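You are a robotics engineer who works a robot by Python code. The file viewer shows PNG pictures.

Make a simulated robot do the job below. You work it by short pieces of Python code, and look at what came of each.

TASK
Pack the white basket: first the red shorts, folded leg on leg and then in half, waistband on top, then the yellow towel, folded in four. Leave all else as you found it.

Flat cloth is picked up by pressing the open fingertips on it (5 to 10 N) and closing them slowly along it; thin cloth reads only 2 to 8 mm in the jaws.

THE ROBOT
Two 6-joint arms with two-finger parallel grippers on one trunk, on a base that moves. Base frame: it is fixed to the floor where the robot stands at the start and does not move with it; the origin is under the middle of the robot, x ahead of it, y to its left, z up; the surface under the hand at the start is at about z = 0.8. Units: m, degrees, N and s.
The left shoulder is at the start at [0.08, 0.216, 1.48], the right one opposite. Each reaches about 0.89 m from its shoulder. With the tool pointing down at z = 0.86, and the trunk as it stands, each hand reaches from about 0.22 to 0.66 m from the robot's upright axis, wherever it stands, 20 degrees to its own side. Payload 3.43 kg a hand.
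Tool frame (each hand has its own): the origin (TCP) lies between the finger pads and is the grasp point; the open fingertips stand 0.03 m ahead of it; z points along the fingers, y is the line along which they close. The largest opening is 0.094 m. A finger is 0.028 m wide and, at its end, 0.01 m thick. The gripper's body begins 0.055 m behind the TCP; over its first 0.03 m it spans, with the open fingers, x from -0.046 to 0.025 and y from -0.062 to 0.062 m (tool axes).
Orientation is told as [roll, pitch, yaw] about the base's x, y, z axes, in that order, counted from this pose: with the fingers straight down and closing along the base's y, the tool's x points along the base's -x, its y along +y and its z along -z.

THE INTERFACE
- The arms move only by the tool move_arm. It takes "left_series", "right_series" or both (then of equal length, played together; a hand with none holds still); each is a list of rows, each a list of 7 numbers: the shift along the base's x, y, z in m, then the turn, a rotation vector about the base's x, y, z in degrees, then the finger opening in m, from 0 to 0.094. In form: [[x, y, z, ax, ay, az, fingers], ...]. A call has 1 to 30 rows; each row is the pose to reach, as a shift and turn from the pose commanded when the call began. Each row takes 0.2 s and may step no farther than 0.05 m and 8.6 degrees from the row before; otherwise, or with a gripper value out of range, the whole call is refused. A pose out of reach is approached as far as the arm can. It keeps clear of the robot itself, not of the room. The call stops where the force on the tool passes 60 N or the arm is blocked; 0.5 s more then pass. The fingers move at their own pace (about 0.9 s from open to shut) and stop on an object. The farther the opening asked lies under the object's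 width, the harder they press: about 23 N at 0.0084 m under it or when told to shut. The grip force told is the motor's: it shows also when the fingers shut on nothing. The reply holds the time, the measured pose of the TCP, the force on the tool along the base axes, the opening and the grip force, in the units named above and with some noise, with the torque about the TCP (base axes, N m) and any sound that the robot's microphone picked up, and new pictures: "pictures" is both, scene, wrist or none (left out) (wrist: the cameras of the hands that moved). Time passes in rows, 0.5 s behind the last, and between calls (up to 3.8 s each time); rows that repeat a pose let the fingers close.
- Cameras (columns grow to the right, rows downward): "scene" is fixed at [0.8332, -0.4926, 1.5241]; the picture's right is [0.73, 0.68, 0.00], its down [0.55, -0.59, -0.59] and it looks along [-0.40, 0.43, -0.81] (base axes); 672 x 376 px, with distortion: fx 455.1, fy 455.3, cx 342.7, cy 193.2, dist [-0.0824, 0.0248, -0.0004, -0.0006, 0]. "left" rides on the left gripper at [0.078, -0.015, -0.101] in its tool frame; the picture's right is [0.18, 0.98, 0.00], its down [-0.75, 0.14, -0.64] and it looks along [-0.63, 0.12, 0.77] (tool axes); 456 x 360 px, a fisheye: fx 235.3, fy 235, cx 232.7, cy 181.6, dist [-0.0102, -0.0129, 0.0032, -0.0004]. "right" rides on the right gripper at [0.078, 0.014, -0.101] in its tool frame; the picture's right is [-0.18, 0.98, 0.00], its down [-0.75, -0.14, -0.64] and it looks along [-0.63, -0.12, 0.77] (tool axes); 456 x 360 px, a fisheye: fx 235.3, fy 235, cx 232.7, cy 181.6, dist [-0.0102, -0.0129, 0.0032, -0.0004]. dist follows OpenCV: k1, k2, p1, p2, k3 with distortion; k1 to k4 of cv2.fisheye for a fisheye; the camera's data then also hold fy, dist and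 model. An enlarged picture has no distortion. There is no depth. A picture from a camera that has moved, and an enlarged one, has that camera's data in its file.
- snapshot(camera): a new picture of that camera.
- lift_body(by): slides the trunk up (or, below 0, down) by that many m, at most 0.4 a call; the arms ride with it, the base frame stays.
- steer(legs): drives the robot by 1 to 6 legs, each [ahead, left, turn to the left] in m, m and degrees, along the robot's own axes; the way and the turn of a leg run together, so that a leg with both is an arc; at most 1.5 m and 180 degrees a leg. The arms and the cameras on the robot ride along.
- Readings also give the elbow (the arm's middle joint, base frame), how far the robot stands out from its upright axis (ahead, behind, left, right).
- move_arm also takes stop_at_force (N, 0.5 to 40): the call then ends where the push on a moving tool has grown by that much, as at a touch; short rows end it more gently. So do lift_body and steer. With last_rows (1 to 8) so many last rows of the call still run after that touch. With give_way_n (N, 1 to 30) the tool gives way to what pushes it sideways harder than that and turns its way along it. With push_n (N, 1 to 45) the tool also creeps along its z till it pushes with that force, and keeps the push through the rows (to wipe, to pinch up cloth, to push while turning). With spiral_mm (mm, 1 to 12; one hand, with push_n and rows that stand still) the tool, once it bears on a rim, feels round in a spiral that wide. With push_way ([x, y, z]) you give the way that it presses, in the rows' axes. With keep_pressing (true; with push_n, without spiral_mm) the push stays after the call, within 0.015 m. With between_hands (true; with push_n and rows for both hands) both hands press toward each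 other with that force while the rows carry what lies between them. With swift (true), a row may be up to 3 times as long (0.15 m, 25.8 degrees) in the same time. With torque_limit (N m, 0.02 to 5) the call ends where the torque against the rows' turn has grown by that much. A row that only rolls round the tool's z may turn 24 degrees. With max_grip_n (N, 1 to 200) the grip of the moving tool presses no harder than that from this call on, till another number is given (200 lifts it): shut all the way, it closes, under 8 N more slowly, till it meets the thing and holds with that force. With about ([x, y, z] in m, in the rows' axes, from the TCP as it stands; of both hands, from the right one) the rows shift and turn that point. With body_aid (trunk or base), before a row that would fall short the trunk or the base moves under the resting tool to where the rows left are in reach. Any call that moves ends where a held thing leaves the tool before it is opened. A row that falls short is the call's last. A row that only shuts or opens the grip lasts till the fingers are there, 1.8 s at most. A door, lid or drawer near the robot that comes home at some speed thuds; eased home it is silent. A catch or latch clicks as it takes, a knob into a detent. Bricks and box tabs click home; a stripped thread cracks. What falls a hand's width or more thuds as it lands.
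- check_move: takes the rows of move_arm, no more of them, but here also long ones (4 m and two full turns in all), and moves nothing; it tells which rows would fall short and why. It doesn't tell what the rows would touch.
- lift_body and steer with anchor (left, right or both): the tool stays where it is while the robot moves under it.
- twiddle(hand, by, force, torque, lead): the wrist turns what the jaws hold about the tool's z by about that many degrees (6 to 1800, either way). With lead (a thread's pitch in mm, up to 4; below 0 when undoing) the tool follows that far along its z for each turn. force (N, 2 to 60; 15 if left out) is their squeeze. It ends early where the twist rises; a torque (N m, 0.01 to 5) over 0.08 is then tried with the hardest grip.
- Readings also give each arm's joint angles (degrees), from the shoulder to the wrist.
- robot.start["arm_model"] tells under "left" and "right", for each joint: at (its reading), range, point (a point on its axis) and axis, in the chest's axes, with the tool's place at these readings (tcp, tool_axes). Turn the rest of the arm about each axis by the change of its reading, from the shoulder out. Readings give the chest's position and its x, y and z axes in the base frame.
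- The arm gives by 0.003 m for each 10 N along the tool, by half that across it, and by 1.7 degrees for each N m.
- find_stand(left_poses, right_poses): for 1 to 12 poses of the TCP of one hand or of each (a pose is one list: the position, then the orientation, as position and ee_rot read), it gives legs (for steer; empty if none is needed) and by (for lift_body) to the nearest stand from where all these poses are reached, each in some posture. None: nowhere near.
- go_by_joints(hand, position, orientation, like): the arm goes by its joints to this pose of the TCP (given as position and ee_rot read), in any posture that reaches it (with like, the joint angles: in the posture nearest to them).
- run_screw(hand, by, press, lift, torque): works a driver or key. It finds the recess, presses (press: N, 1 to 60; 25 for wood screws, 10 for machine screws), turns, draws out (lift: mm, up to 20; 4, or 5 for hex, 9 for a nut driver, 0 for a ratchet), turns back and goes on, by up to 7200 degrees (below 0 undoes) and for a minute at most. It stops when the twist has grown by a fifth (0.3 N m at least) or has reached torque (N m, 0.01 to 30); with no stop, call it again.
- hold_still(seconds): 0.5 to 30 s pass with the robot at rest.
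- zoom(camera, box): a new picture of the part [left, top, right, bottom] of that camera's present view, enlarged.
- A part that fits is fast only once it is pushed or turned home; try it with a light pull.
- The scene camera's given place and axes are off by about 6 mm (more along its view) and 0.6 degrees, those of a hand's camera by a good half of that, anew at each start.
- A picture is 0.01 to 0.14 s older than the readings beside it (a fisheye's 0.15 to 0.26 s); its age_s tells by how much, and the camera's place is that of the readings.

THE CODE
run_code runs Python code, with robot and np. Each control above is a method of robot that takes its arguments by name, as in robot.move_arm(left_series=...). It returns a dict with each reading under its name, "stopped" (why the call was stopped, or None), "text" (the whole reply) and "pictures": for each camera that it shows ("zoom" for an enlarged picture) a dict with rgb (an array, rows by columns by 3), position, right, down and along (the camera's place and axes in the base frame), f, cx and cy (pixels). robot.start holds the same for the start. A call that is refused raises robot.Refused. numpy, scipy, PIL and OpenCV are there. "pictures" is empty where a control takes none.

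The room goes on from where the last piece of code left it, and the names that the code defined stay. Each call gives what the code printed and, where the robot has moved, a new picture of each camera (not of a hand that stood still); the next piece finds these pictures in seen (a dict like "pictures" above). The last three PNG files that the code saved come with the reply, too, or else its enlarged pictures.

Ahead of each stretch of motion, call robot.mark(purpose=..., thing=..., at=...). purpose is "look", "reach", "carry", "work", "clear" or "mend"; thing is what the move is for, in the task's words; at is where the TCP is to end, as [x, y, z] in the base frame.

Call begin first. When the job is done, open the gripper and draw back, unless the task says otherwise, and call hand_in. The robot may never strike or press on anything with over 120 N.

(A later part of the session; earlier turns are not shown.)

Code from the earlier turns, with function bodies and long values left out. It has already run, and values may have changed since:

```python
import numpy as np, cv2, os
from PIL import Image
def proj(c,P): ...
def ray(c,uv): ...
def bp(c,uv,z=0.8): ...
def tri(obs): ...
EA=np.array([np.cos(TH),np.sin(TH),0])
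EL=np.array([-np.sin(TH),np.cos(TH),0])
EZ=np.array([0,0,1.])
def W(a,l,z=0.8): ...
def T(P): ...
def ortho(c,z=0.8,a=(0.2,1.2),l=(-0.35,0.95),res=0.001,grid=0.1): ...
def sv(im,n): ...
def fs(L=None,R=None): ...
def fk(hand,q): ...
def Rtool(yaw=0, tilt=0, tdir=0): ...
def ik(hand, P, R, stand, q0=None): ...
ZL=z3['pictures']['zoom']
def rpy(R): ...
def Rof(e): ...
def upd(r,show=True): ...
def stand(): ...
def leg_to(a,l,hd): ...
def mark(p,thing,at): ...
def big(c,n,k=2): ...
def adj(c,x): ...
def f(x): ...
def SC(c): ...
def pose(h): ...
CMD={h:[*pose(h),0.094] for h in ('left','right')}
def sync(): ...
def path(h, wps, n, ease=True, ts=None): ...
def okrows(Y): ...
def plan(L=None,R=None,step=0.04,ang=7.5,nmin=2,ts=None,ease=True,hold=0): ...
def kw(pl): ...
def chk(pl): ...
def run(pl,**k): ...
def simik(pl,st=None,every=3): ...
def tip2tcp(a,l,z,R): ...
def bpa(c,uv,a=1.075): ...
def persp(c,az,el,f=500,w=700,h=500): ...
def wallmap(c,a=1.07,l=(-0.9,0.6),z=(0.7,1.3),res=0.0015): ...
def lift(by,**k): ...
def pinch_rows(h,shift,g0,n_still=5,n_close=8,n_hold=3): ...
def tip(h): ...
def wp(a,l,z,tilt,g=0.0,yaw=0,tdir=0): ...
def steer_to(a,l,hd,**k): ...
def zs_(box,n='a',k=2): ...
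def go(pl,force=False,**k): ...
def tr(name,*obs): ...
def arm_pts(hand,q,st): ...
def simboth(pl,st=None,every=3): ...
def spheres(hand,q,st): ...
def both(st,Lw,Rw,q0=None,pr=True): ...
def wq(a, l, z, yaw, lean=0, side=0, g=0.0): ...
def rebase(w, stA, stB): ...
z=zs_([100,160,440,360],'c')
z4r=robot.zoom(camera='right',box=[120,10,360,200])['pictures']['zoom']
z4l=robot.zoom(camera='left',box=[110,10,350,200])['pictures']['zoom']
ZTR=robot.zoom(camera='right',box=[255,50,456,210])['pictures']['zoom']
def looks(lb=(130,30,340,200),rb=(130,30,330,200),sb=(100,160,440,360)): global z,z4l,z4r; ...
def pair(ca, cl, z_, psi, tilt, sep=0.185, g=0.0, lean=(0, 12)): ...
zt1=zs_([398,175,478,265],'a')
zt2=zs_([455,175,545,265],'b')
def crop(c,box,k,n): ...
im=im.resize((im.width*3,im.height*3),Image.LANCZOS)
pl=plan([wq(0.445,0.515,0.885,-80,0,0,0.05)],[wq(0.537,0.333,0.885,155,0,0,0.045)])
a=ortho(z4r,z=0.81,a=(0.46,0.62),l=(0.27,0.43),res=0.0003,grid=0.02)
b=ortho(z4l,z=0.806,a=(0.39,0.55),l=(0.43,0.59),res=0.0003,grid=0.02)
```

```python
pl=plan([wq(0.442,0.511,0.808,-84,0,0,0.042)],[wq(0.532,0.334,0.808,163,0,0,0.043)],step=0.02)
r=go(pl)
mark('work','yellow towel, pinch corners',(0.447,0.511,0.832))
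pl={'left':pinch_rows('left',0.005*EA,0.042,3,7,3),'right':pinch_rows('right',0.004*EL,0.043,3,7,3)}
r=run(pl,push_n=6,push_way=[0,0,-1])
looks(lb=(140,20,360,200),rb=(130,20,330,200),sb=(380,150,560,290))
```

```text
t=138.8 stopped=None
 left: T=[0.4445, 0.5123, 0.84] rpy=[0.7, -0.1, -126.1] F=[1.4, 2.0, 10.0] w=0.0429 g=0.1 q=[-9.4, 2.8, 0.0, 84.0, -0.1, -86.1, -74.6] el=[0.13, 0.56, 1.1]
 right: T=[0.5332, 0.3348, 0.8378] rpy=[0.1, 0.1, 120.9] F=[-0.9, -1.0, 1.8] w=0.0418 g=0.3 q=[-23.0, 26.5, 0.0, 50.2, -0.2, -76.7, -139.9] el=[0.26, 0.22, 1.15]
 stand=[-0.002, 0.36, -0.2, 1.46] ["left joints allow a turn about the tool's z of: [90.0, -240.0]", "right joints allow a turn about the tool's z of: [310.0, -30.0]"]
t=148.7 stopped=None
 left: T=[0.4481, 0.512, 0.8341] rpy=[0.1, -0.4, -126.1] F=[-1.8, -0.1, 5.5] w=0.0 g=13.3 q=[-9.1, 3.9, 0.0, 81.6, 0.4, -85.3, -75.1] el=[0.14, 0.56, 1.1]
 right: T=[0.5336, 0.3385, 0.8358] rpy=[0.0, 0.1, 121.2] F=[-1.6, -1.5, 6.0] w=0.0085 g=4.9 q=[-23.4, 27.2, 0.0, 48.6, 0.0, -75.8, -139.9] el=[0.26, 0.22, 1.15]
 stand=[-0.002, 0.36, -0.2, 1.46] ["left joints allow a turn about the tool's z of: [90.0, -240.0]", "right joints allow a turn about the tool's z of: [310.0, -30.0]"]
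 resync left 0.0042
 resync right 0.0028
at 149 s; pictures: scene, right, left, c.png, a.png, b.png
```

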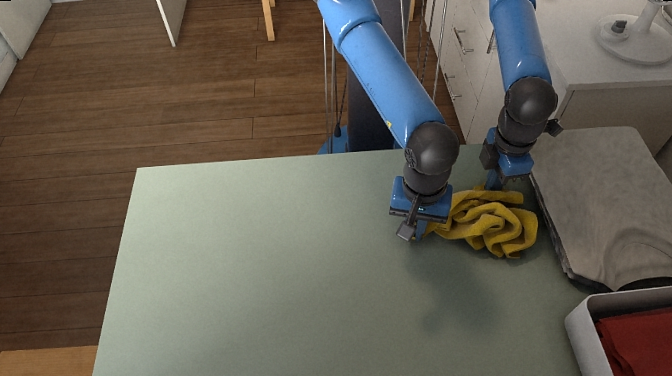

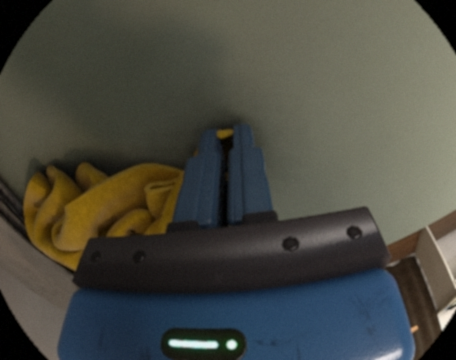

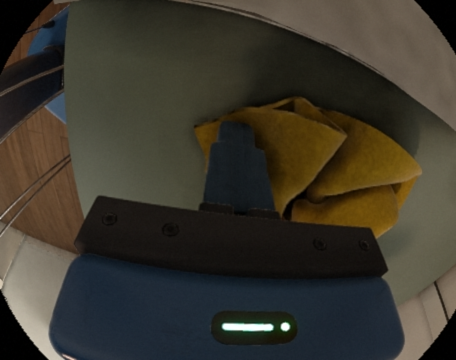

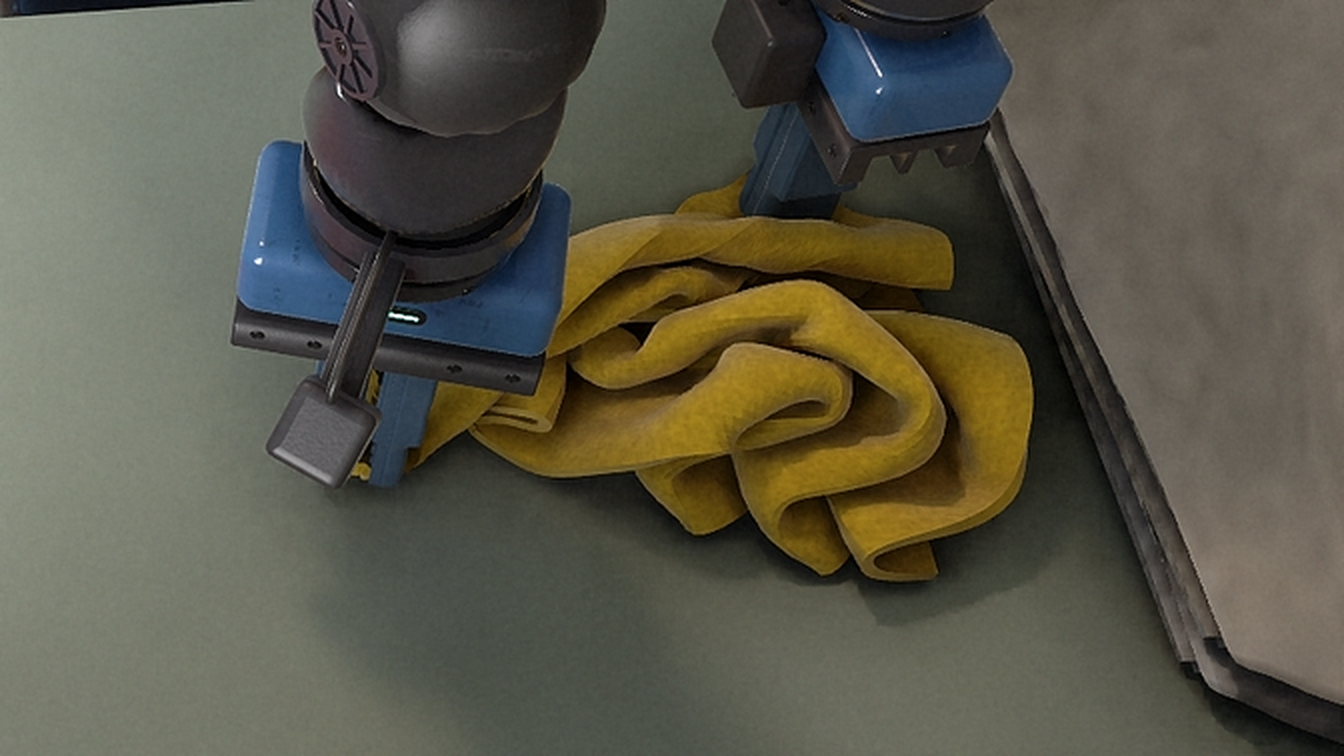

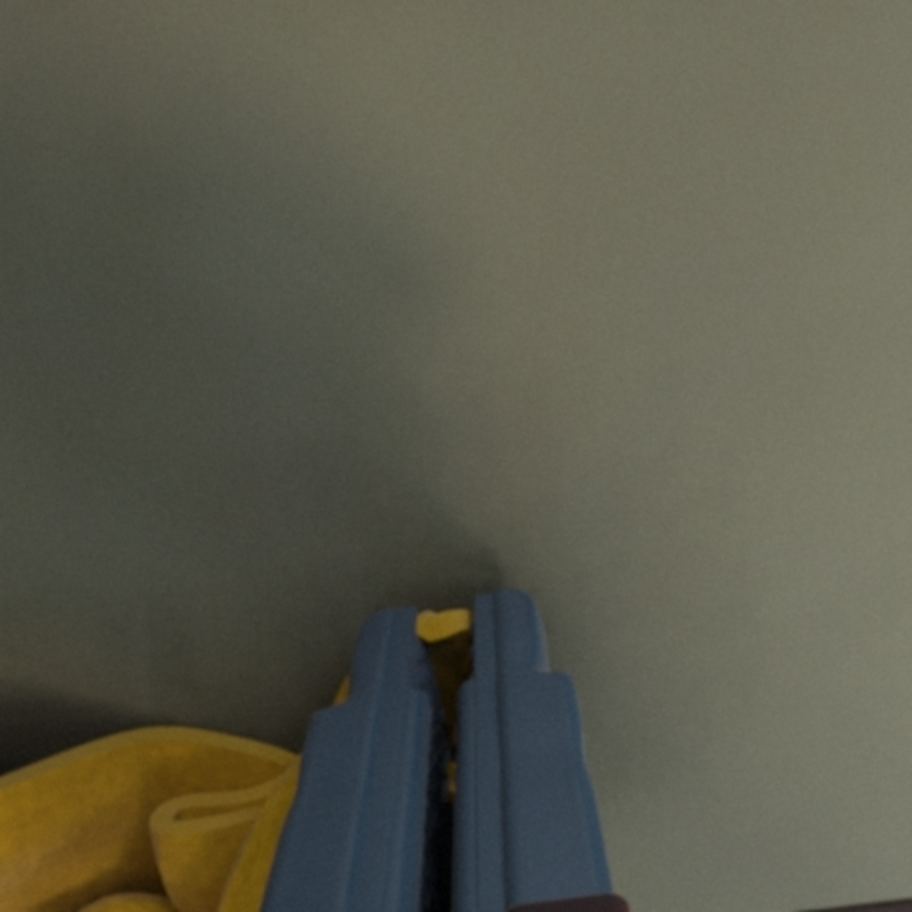

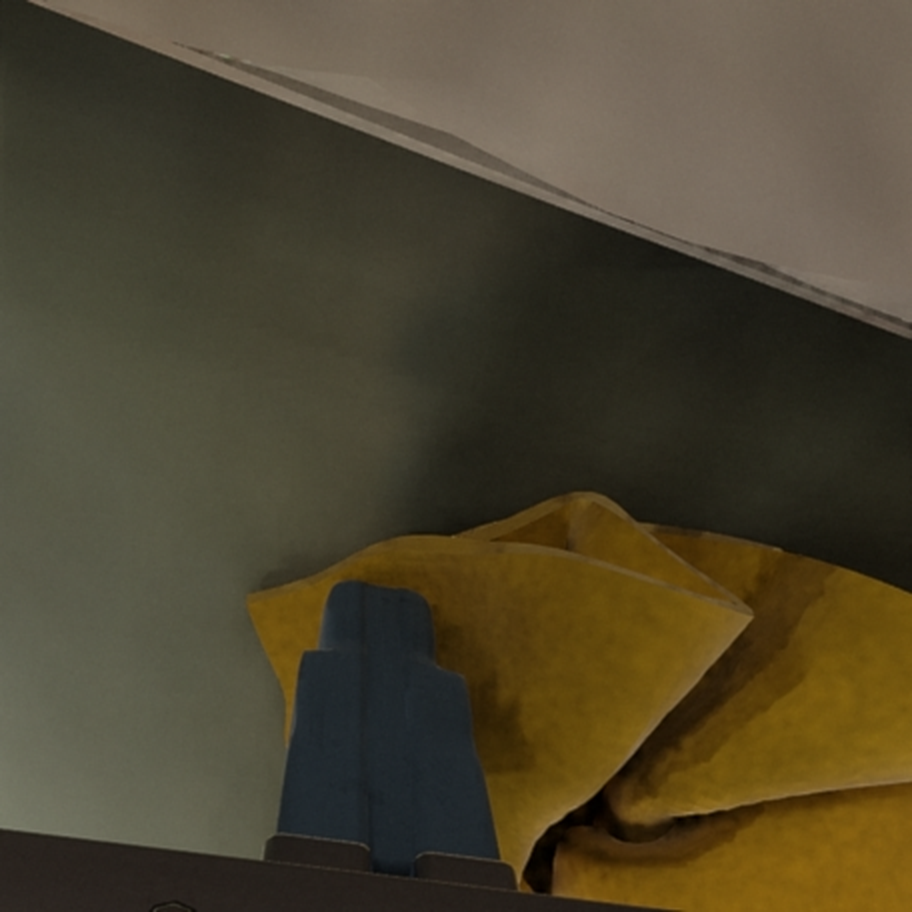

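```python
print(T(bp(z4l,[(124,298),(142,345),(160,283)],0.804)).round(4))
CMD['left'][2]=0.0; CMD['right'][2]=0.0
mark('mend','yellow towel, left corner',(0.44,0.511,0.833))
pl=plan([wq(0.440,0.511,0.826,-88,5,0,0.025),wq(0.430,0.511,0.820,-88,10,0,0.046),wq(0.429,0.511,0.8075,-88,10,0,0.046)],None,step=0.01,ts=[0,0.35,0.65,1])
pl['left'][:2,6]=0.0
r=go(pl)
z4l=robot.zoom(camera='left',box=[140,50,340,200])['pictures']['zoom']; big(z4l,'b')
```

```text
[[0.4213 0.5192 0.804 ]
 [0.4329 0.4993 0.804 ]
 [0.4335 0.5293 0.804 ]]
t=151.0 stopped=None
 left: T=[0.424, 0.5113, 0.8353] rpy=[10.0, -0.2, -130.0] F=[1.2, 0.1, 1.9] w=0.046 g=0.0 q=[-11.3, -5.4, 0.0, 91.5, -2.1, -76.4, -76.3] el=[0.08, 0.57, 1.1]
 right: T=[0.5337, 0.3386, 0.8357] rpy=[0.0, 0.0, 121.2] F=[-2.2, -1.3, 6.5] w=0.0085 g=4.9 q=[-23.3, 27.2, 0.0, 48.7, 0.0, -75.9, -139.9] el=[0.26, 0.22, 1.15]
 stand=[-0.002, 0.36, -0.2, 1.46] ["left joints allow a turn about the tool's z of: [90.0, -240.0]"]
at 151 s; pictures: scene, left, b.png
```

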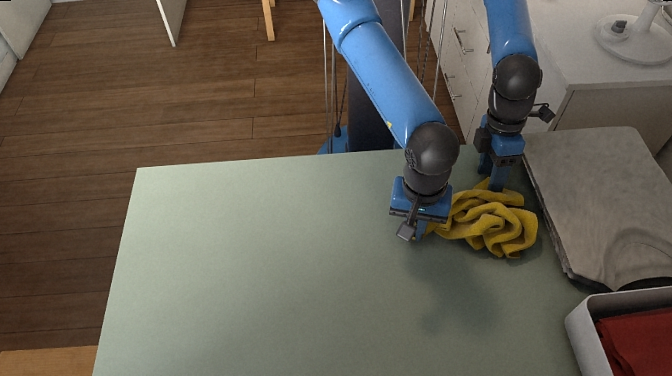

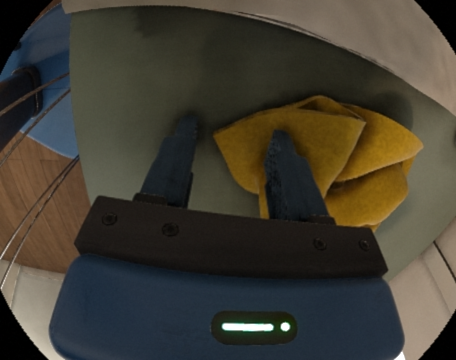

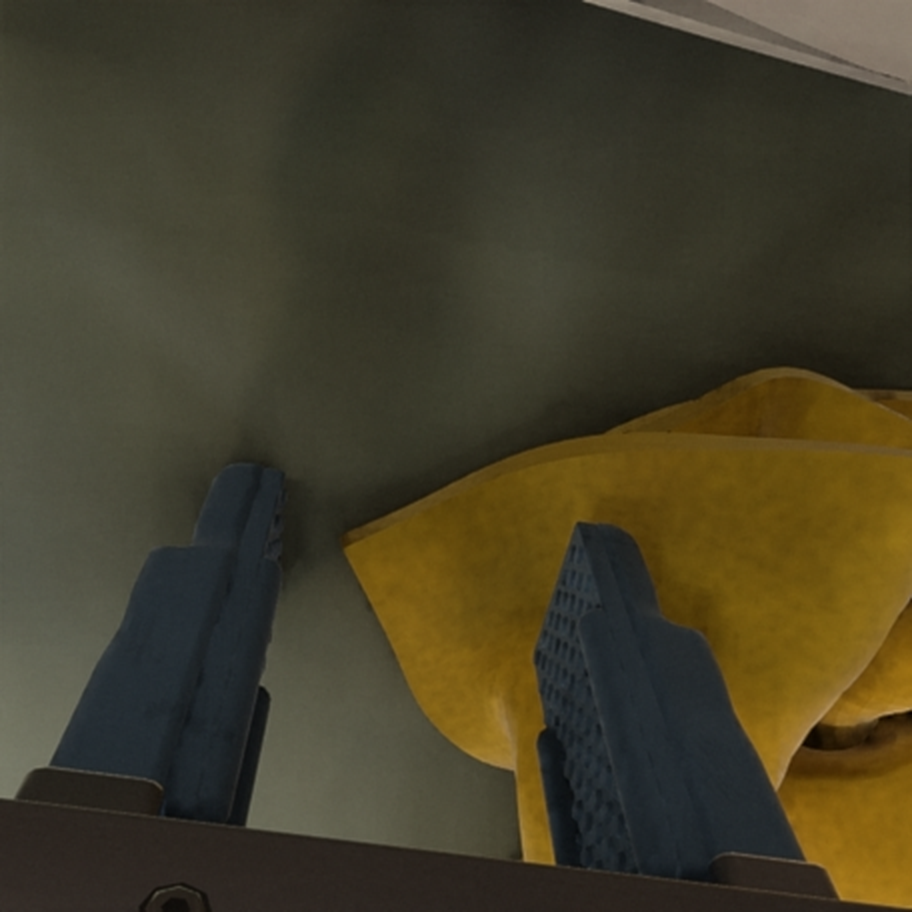

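```python
pl={'left':pinch_rows('left',0.012*EA-0.003*EZ,0.046,1,8,3)}
r=run(pl,push_n=6,push_way=[0,0,-1])
z4l=robot.zoom(camera='left',box=[140,50,340,200])['pictures']['zoom']; big(z4l,'b')
```

```text
t=153.6 stopped=None
 left: T=[0.435, 0.5106, 0.8318] rpy=[9.9, -0.1, -129.9] F=[-3.8, 1.2, 6.0] w=0.0029 g=22.9 q=[-11.1, -3.4, 0.0, 88.8, -2.2, -75.8, -76.5] el=[0.09, 0.57, 1.1]
 right: T=[0.5336, 0.3385, 0.8359] rpy=[-0.1, 0.1, 121.2] F=[-1.1, -1.6, 5.7] w=0.0085 g=4.8 q=[-23.4, 27.2, 0.0, 48.6, 0.0, -75.7, -139.9] el=[0.26, 0.22, 1.15]
 stand=[-0.002, 0.36, -0.2, 1.46] ["left joints allow a turn about the tool's z of: [90.0, -240.0]"]
 resync left 0.0024
at 154 s; pictures: scene, left, b.png
```

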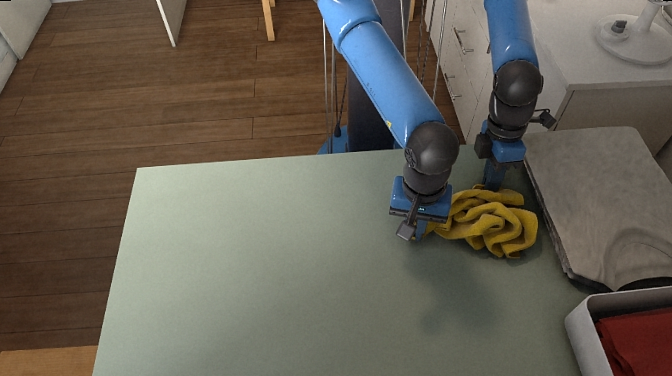

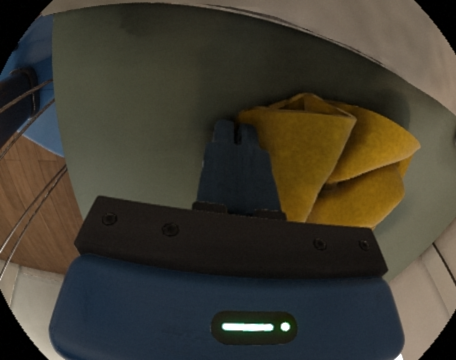

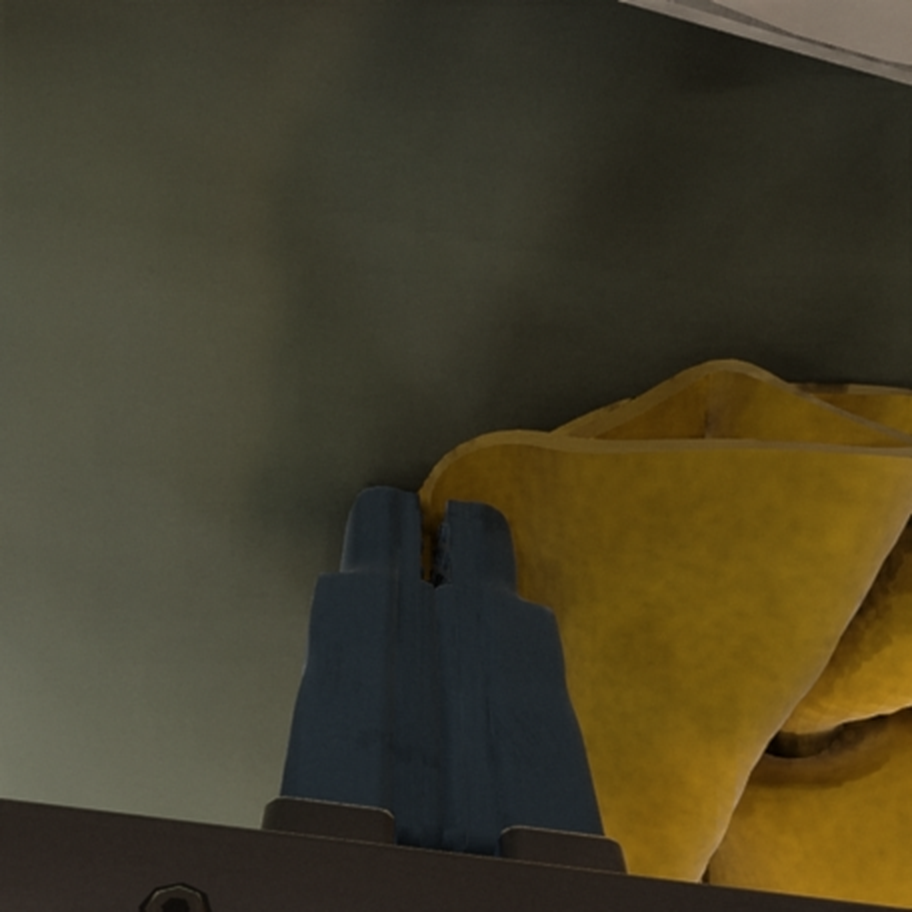

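```python
for h in CMD: CMD[h][2]=0.0
mark('work','yellow towel, lift and spread',(0.52,0.43,1.3))
pl=plan([wq(0.45,0.505,0.88,-88,12),wq(0.49,0.48,1.0,-90,28),wq(0.53,0.45,1.12,-90,45)],[wq(0.533,0.335,0.88,150,4),wq(0.53,0.29,1.0,118,24),wq(0.53,0.25,1.12,90,45)],step=0.035,ts=[0,0.28,0.64,1]); simboth(pl,every=5)
r=go(pl)
looks(lb=(60,10,400,230),rb=(60,10,400,230),sb=(340,40,640,300))
```

```text
[-0.0, 0.36, -0.2, 1.46] err 0.0 0.0 clr 0.094 17 17 [-12, -4, 0, 99, -2, -84, -76] [-24, 22, 0, 65, -1, -86, -132] el [0.09, 0.57, 1.1] [0.23, 0.21, 1.14]
[-0.0, 0.36, -0.2, 1.46] err 0.0 0.0 clr 0.083 17 17 [-14, -4, 0, 113, -5, -91, -75] [-23, 13, 0, 93, -5, -94, -112] el [0.09, 0.57, 1.1] [0.19, 0.19, 1.12]
[-0.0, 0.36, -0.2, 1.46] err 0.0 0.0 clr 0.082 17 17 [-20, -2, 0, 124, -11, -91, -74] [-22, 5, 0, 118, -11, -94, -90] el [0.1, 0.57, 1.1] [0.14, 0.17, 1.1]
[-0.0, 0.36, -0.2, 1.46] err 0.0 0.0 clr 0.084 17 17 [-23, 2, 0, 130, -16, -90, -73] [-21, 2, 0, 130, -14, -90, -77] el [0.12, 0.56, 1.1] [0.12, 0.16, 1.1]
[-0.0, 0.36, -0.2, 1.46] err 0.0 0.0 clr 0.084 17 17 [-24, 2, 0, 130, -17, -90, -73] [-20, 2, 0, 131, -14, -89, -75] el [0.13, 0.55, 1.1] [0.12, 0.16, 1.1]
t=158.2 stopped=None
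 left: T=[0.5106, 0.4507, 1.1388] rpy=[44.8, -0.1, -131.8] F=[-0.8, -1.6, -3.7] w=0.0027 g=22.1 q=[-23.1, 2.4, 0.0, 129.6, -16.1, -89.6, -72.9] el=[0.13, 0.55, 1.1]
 right: T=[0.5082, 0.2497, 1.1386] rpy=[-44.9, 0.0, 47.8] F=[-1.7, 0.9, -0.7] w=0.0046 g=22.5 q=[-20.8, 1.3, 0.0, 130.9, -14.7, -89.2, -74.7] el=[0.12, 0.16, 1.1]
 stand=[-0.002, 0.36, -0.2, 1.46] ["left joints allow a turn about the tool's z of: [100.0, -240.0]", "right joints allow a turn about the tool's z of: [240.0, -90.0]"]
at 158 s; pictures: scene, right, left, c.png, a.png, b.png
```

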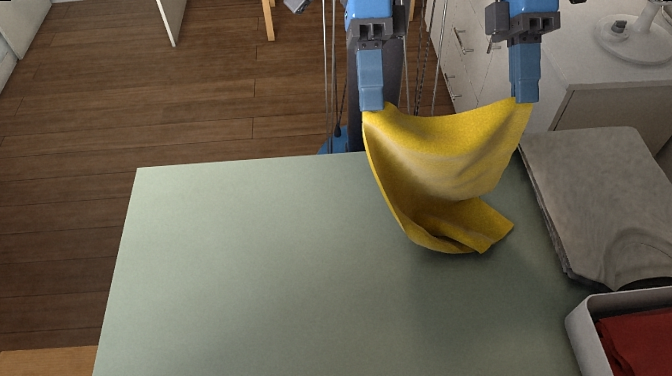

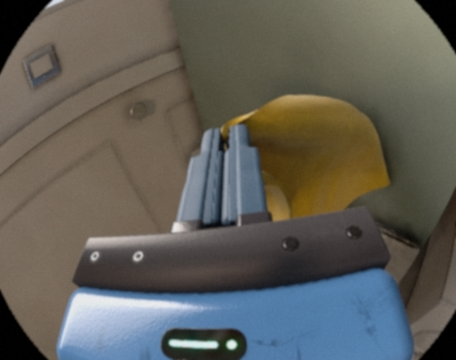

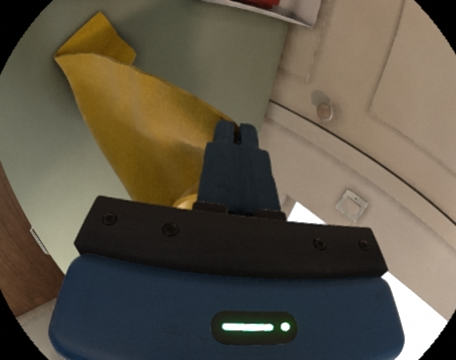

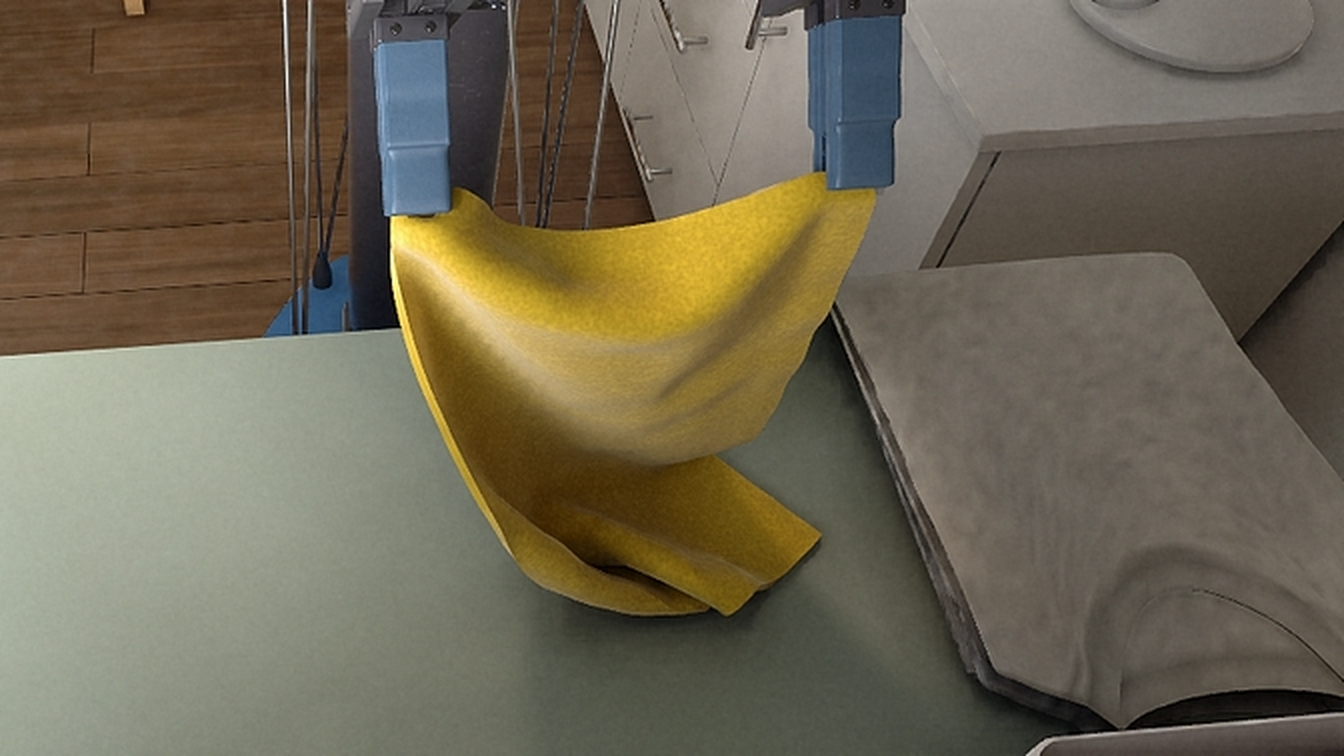

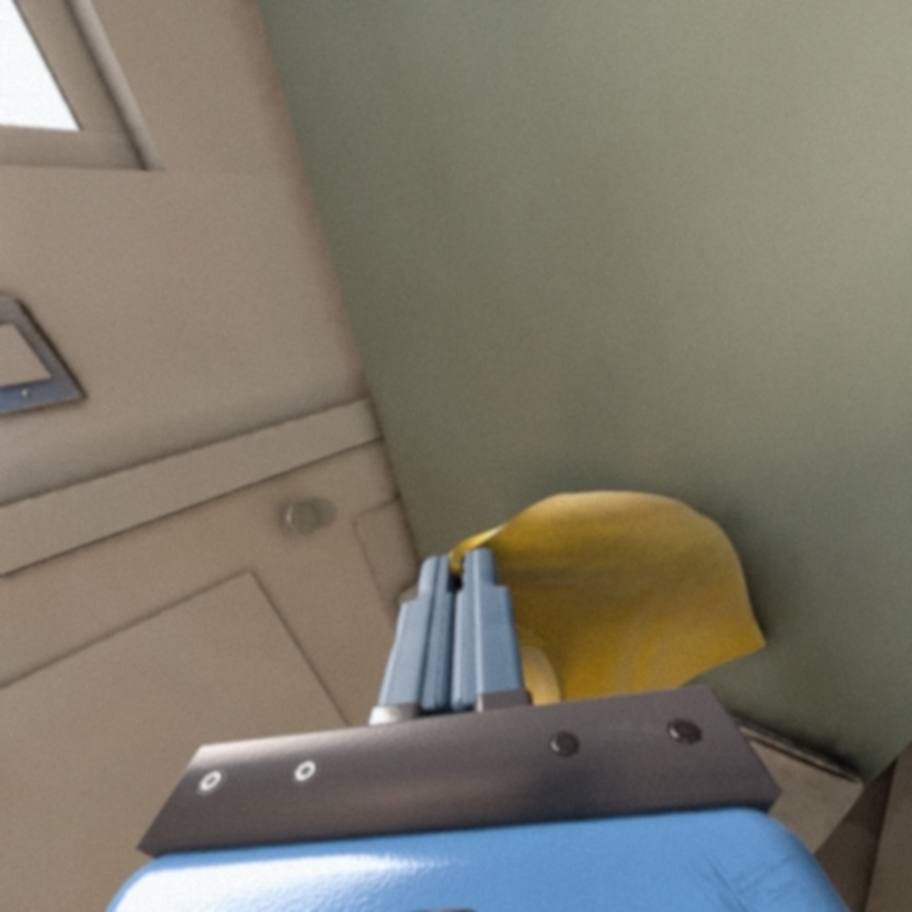

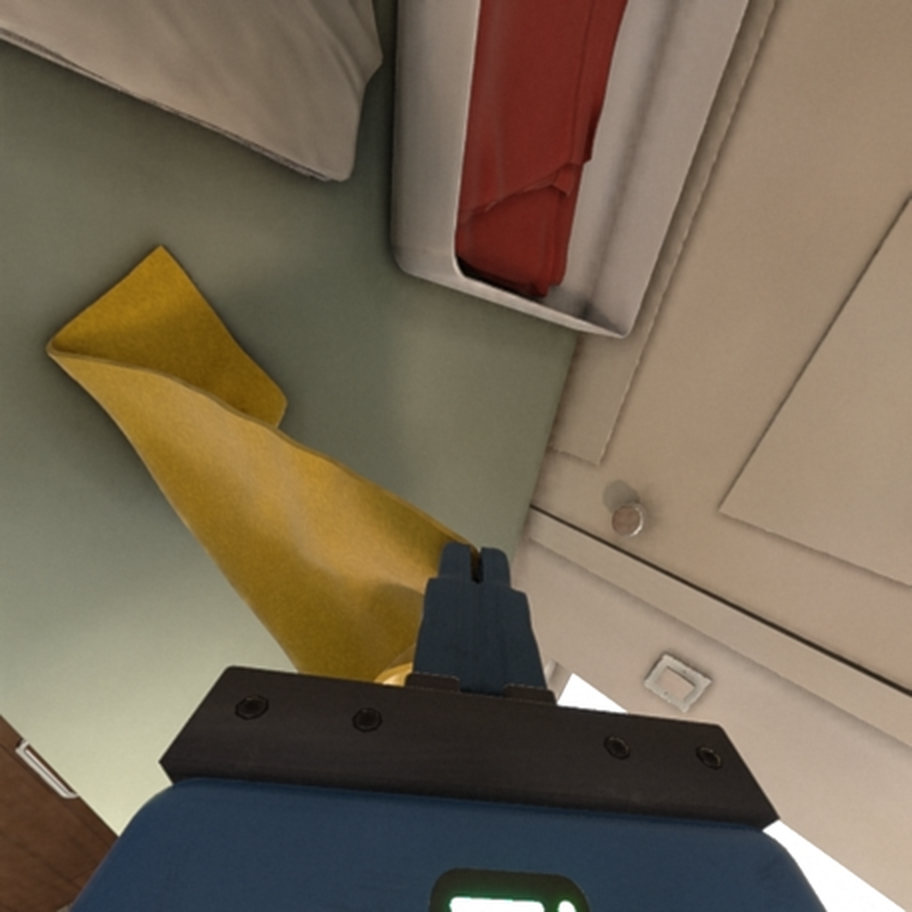

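```python
edge=np.array([(450,187),(470,192),(490,210),(520,225),(560,231),(600,230),(650,224),(700,212),(750,196),(790,180),(820,172)])/2
tt=np.linspace(0,1,len(edge)); E=np.stack([np.interp(np.linspace(0,1,200),tt,edge[:,k]) for k in (0,1)],1)
def cross(c,uv):
    best=min(((np.abs(np.concatenate(tri([(c,uv),(z,e)])[1])).sum(),i) for i,e in enumerate(E)))
    return T(tri([(c,uv),(z,E[best[1]])])[0]).round(3),round(best[0],1)
for uv in [(522,628),(545,650),(556,675),(560,700)]: print('R',cross(z4r,np.array(uv)/2))
for uv in [(410,662),(390,668),(375,682)]: print('L',cross(z4l,np.array(uv)/2))
print(tip('left'),tip('right'))
print(T(bp(z4l,np.array([(161,246),(48,348),(287,402)])/2,0.803)).round(3))
```

```text
R (array([0.508, 0.269, 1.111]), np.float64(0.1))
R (array([0.514, 0.3  , 1.091]), np.float64(0.0))
R (array([0.514, 0.323, 1.084]), np.float64(0.2))
R (array([0.513, 0.345, 1.082]), np.float64(0.0))
L (array([0.52 , 0.4  , 1.102]), np.float64(0.3))
L (array([0.515, 0.39 , 1.092]), np.float64(0.4))
L (array([0.512, 0.375, 1.085]), np.float64(0.1))
[0.53170383 0.45073551 1.11751291] [0.529422   0.24965256 1.1173498 ]
[[0.532 0.533 0.803]
 [0.456 0.471 0.803]
 [0.604 0.448 0.803]]
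at 158 s; pictures: none, as the robot has not moved
```

```python
TS=0.225; LC=0.33
def tw(a,z_,tilt,g=0.0,lc=None,sep=None):
    lc=LC if lc is None else lc; sep=TS if sep is None else sep
    return wq(a,lc+sep/2,z_,-90,tilt,0,g),wq(a,lc-sep/2,z_,90,tilt,0,g)
w=tw(0.515,1.275,62)
pl=plan([w[0]],[w[1]],step=0.03); simboth(pl,every=4)
r=go(pl)
looks(lb=(30,10,400,230),rb=(60,10,430,230),sb=(300,0,640,300))
```

```text
[-0.0, 0.36, -0.2, 1.46] err 0.0 0.0 clr 0.099 17 17 [-27, 6, 0, 140, -22, -94, -75] [-19, 4, 0, 143, -15, -93, -80] el [0.14, 0.54, 1.1] [0.14, 0.16, 1.1]
[-0.0, 0.36, -0.2, 1.46] err 0.0 0.014 clr 0.101 17 17 [-30, 10, 0, 146, -27, -97, -78] [-19, 9, 0, 147, -17, -96, -83] el [0.17, 0.52, 1.11] [0.17, 0.17, 1.11]
NOT RUN: right hand would fall short: row 6, 7 (row 6: joint 3 at its end (1 is at the shoulder); short by 0.012 m and 1.0 degrees; no clear posture reaches the last pose from here; it does with the base -0.071 m ahead and 0.071 to the left; it does with the tool turned by [-11.0, -5.0, -9.0] degrees about the base axes; with body_aid the robot looks for a place from which the rows are in reach)
Traceback (most recent call last):
  File "code70", line 8, in <module>
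    r=go(pl)
  File "code31", line 5, in go
    print('NOT RUN:',t); raise RuntimeError('reach')
                         ^^^^^^^^^^^^^^^^^^^^^^^^^^^
RuntimeError: reach
at 160 s; pictures: scene
```

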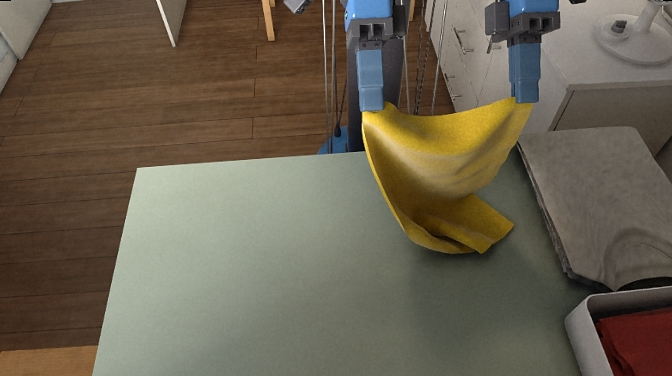

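```python
w=tw(0.54,1.27,60)
pl=plan([w[0]],[w[1]],step=0.03)
r=go(pl)
looks(lb=(30,10,400,230),rb=(60,10,430,230),sb=(300,0,640,300))
```

```text
t=162.6 stopped=None
 left: T=[0.5152, 0.443, 1.2827] rpy=[59.9, -0.1, -132.0] F=[-1.0, -1.9, -3.3] w=0.0027 g=22.1 q=[-26.5, 13.3, 0.0, 141.1, -22.9, -96.8, -78.6] el=[0.18, 0.52, 1.12]
 right: T=[0.5144, 0.217, 1.2819] rpy=[-59.9, 0.0, 47.9] F=[-1.7, 1.2, -0.8] w=0.0045 g=22.7 q=[-16.2, 11.0, 0.0, 144.7, -14.1, -96.6, -83.3] el=[0.18, 0.17, 1.11]
 stand=[-0.002, 0.36, -0.2, 1.46] ["left joints allow a turn about the tool's z of: [90.0, -250.0]", "right joints allow a turn about the tool's z of: [250.0, -80.0]"]
at 163 s; pictures: scene, right, left, c.png, a.png, b.png
```

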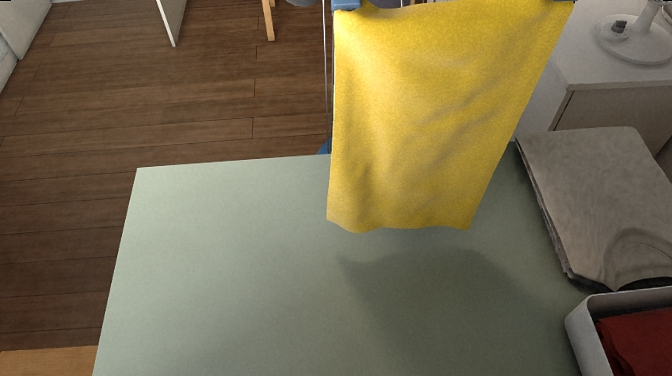

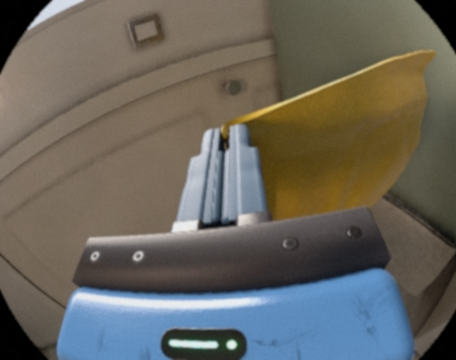

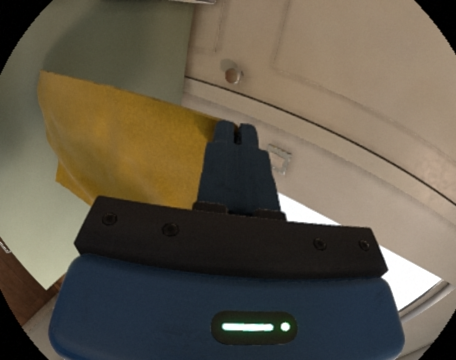

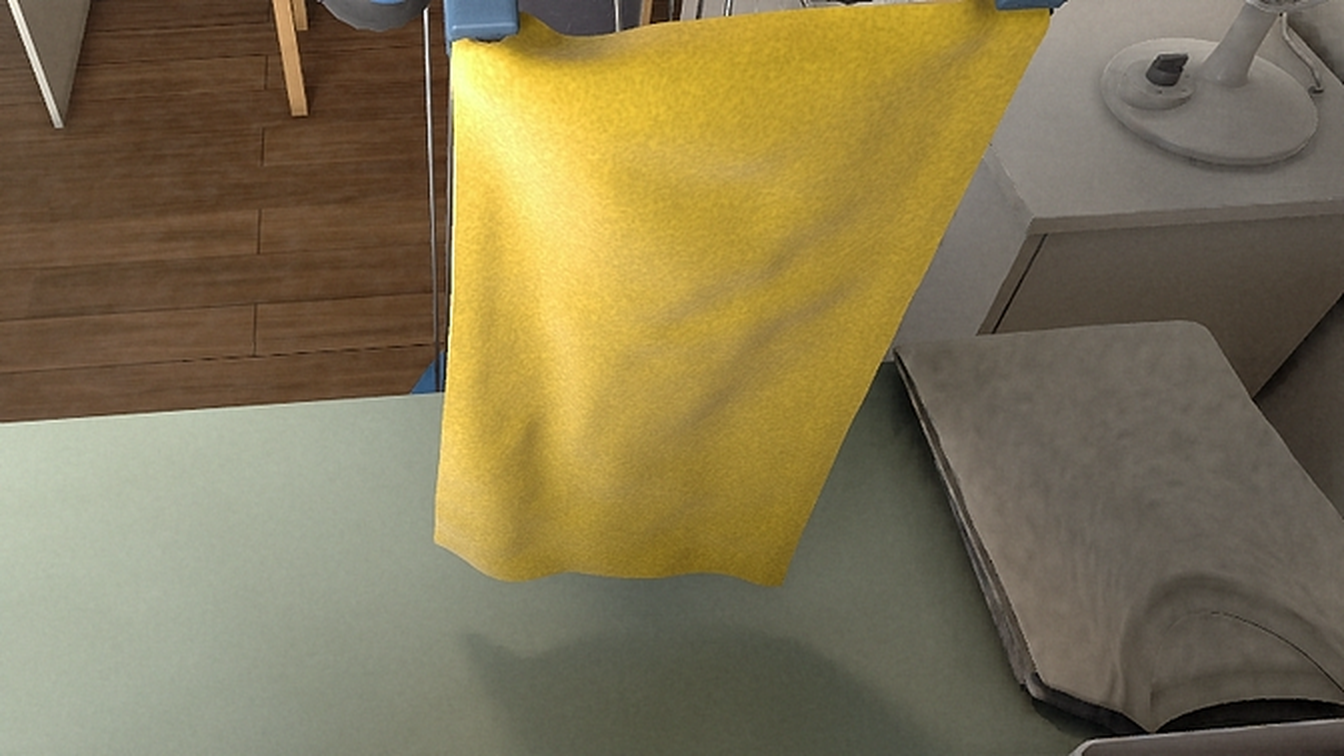

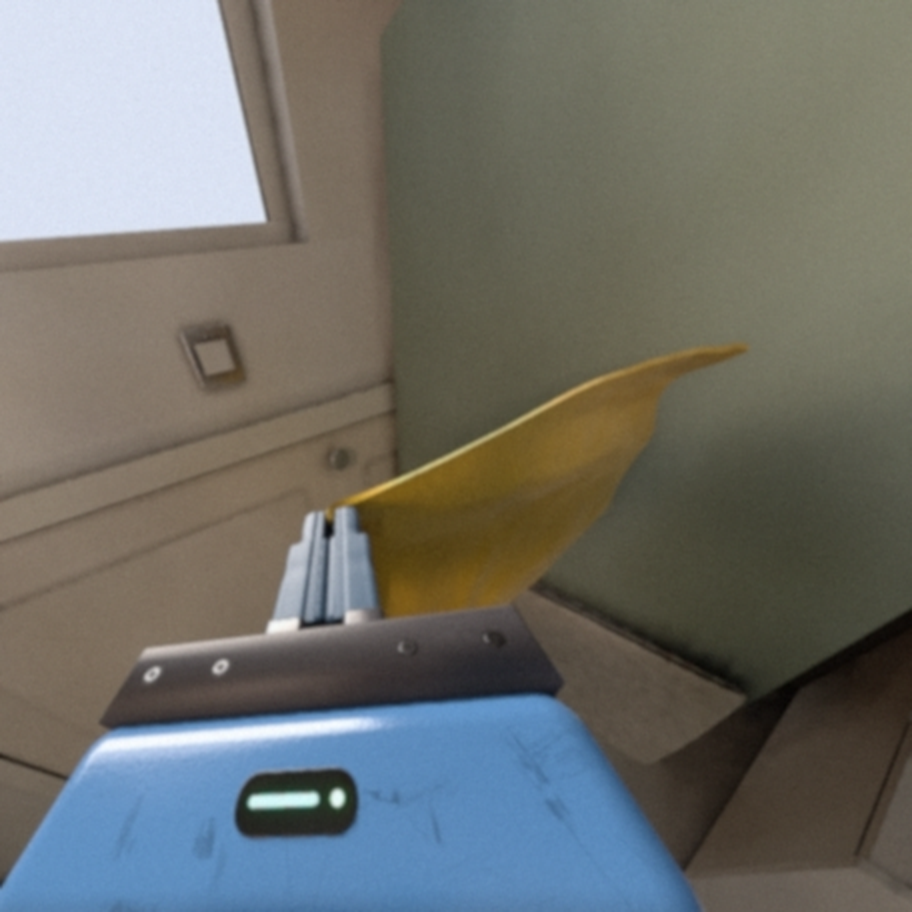

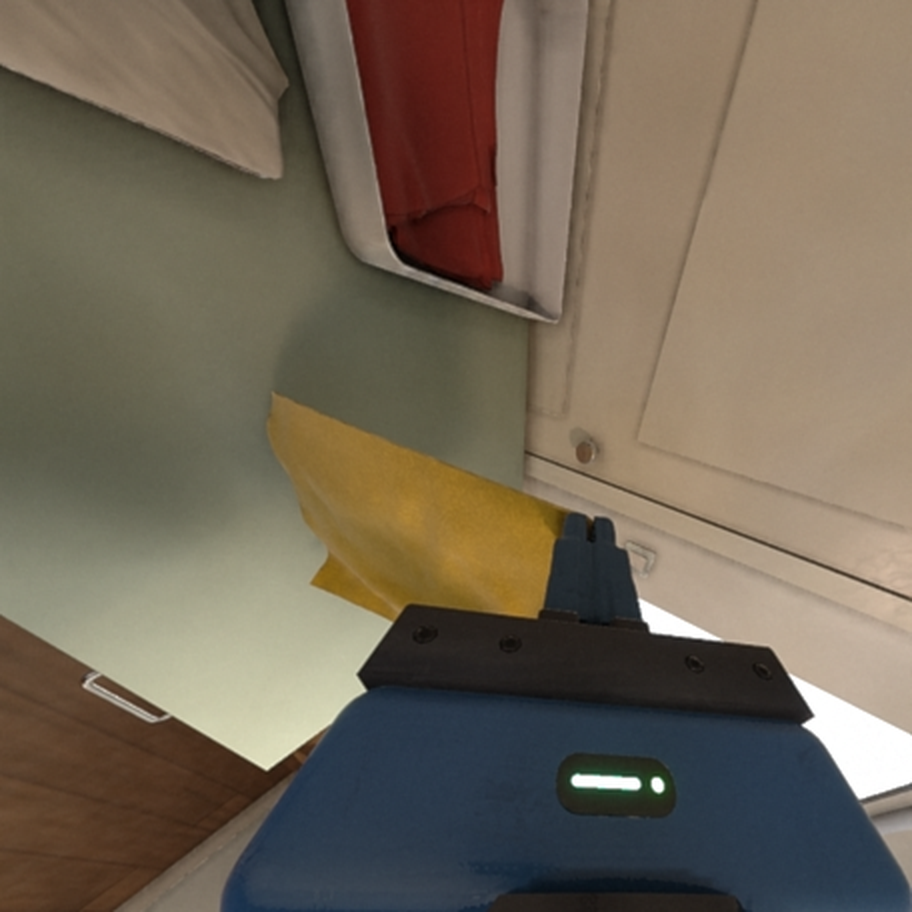

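```python
tr('bl',(z4l,(273,392)),(z,(782,586)))
tr('br',(z4l,(310,584)),(z,(435,543)))
tr('br',(z4r,(747,349)),(z,(435,543)),(z4l,(310,584)))
print(tip('left'),tip('right'))
```

```text
bl [0.5702 0.4252 0.8493] [[-0.3, 1.1], [1.5, 0.7]]
br [0.5128 0.1816 0.8504] [[-0.2, 1.0], [1.5, 1.4]]
br [0.5117 0.1918 0.8588] [[-10373.2, -10174.2], [8.2, -3.0], [-0.6, -0.2]]
[0.54114435 0.44299542 1.2676547 ] [0.54034739 0.21699991 1.26685468]
at 163 s; pictures: none, as the robot has not moved
```

```python
mark('work','yellow towel, fold in half',(0.53,0.44,0.85))
ws=[tw(0.518,1.235,56),tw(0.555,1.198,52),tw(0.65,1.10,45),tw(0.735,1.005,38),tw(0.735,0.975,36),tw(0.68,0.925,35),tw(0.61,0.875,34)]
pl=plan([w[0] for w in ws],[w[1] for w in ws],step=0.034)
print(len(pl['left']))
r=go(pl)
looks(lb=(60,10,400,230),rb=(60,10,400,230),sb=(300,180,600,376))
sv(ortho(z,z=0.804,a=(0.42,0.82),l=(0.1,0.55),grid=0.05,res=0.0006),'a')
```

```text
24
t=168.5 stopped=None
 left: T=[0.5944, 0.4428, 0.8976] rpy=[34.0, 0.1, -131.9] F=[1.7, -1.3, -2.8] w=0.0025 g=22.6 q=[-18.0, 11.0, 0.0, 77.9, -12.1, -56.9, -68.1] el=[0.18, 0.54, 1.11]
 right: T=[0.5927, 0.2175, 0.8971] rpy=[-33.9, -0.2, 48.1] F=[0.0, -0.4, -1.9] w=0.0045 g=22.4 q=[-10.6, 8.5, 0.0, 81.2, -6.9, -56.3, -77.3] el=[0.17, 0.16, 1.11]
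 stand=[-0.002, 0.36, -0.2, 1.46] ["left joints allow a turn about the tool's z of: [100.0, -240.0]", "right joints allow a turn about the tool's z of: [250.0, -90.0]"]
at 169 s; pictures: scene, right, left, c.png, b.png, a.png
```

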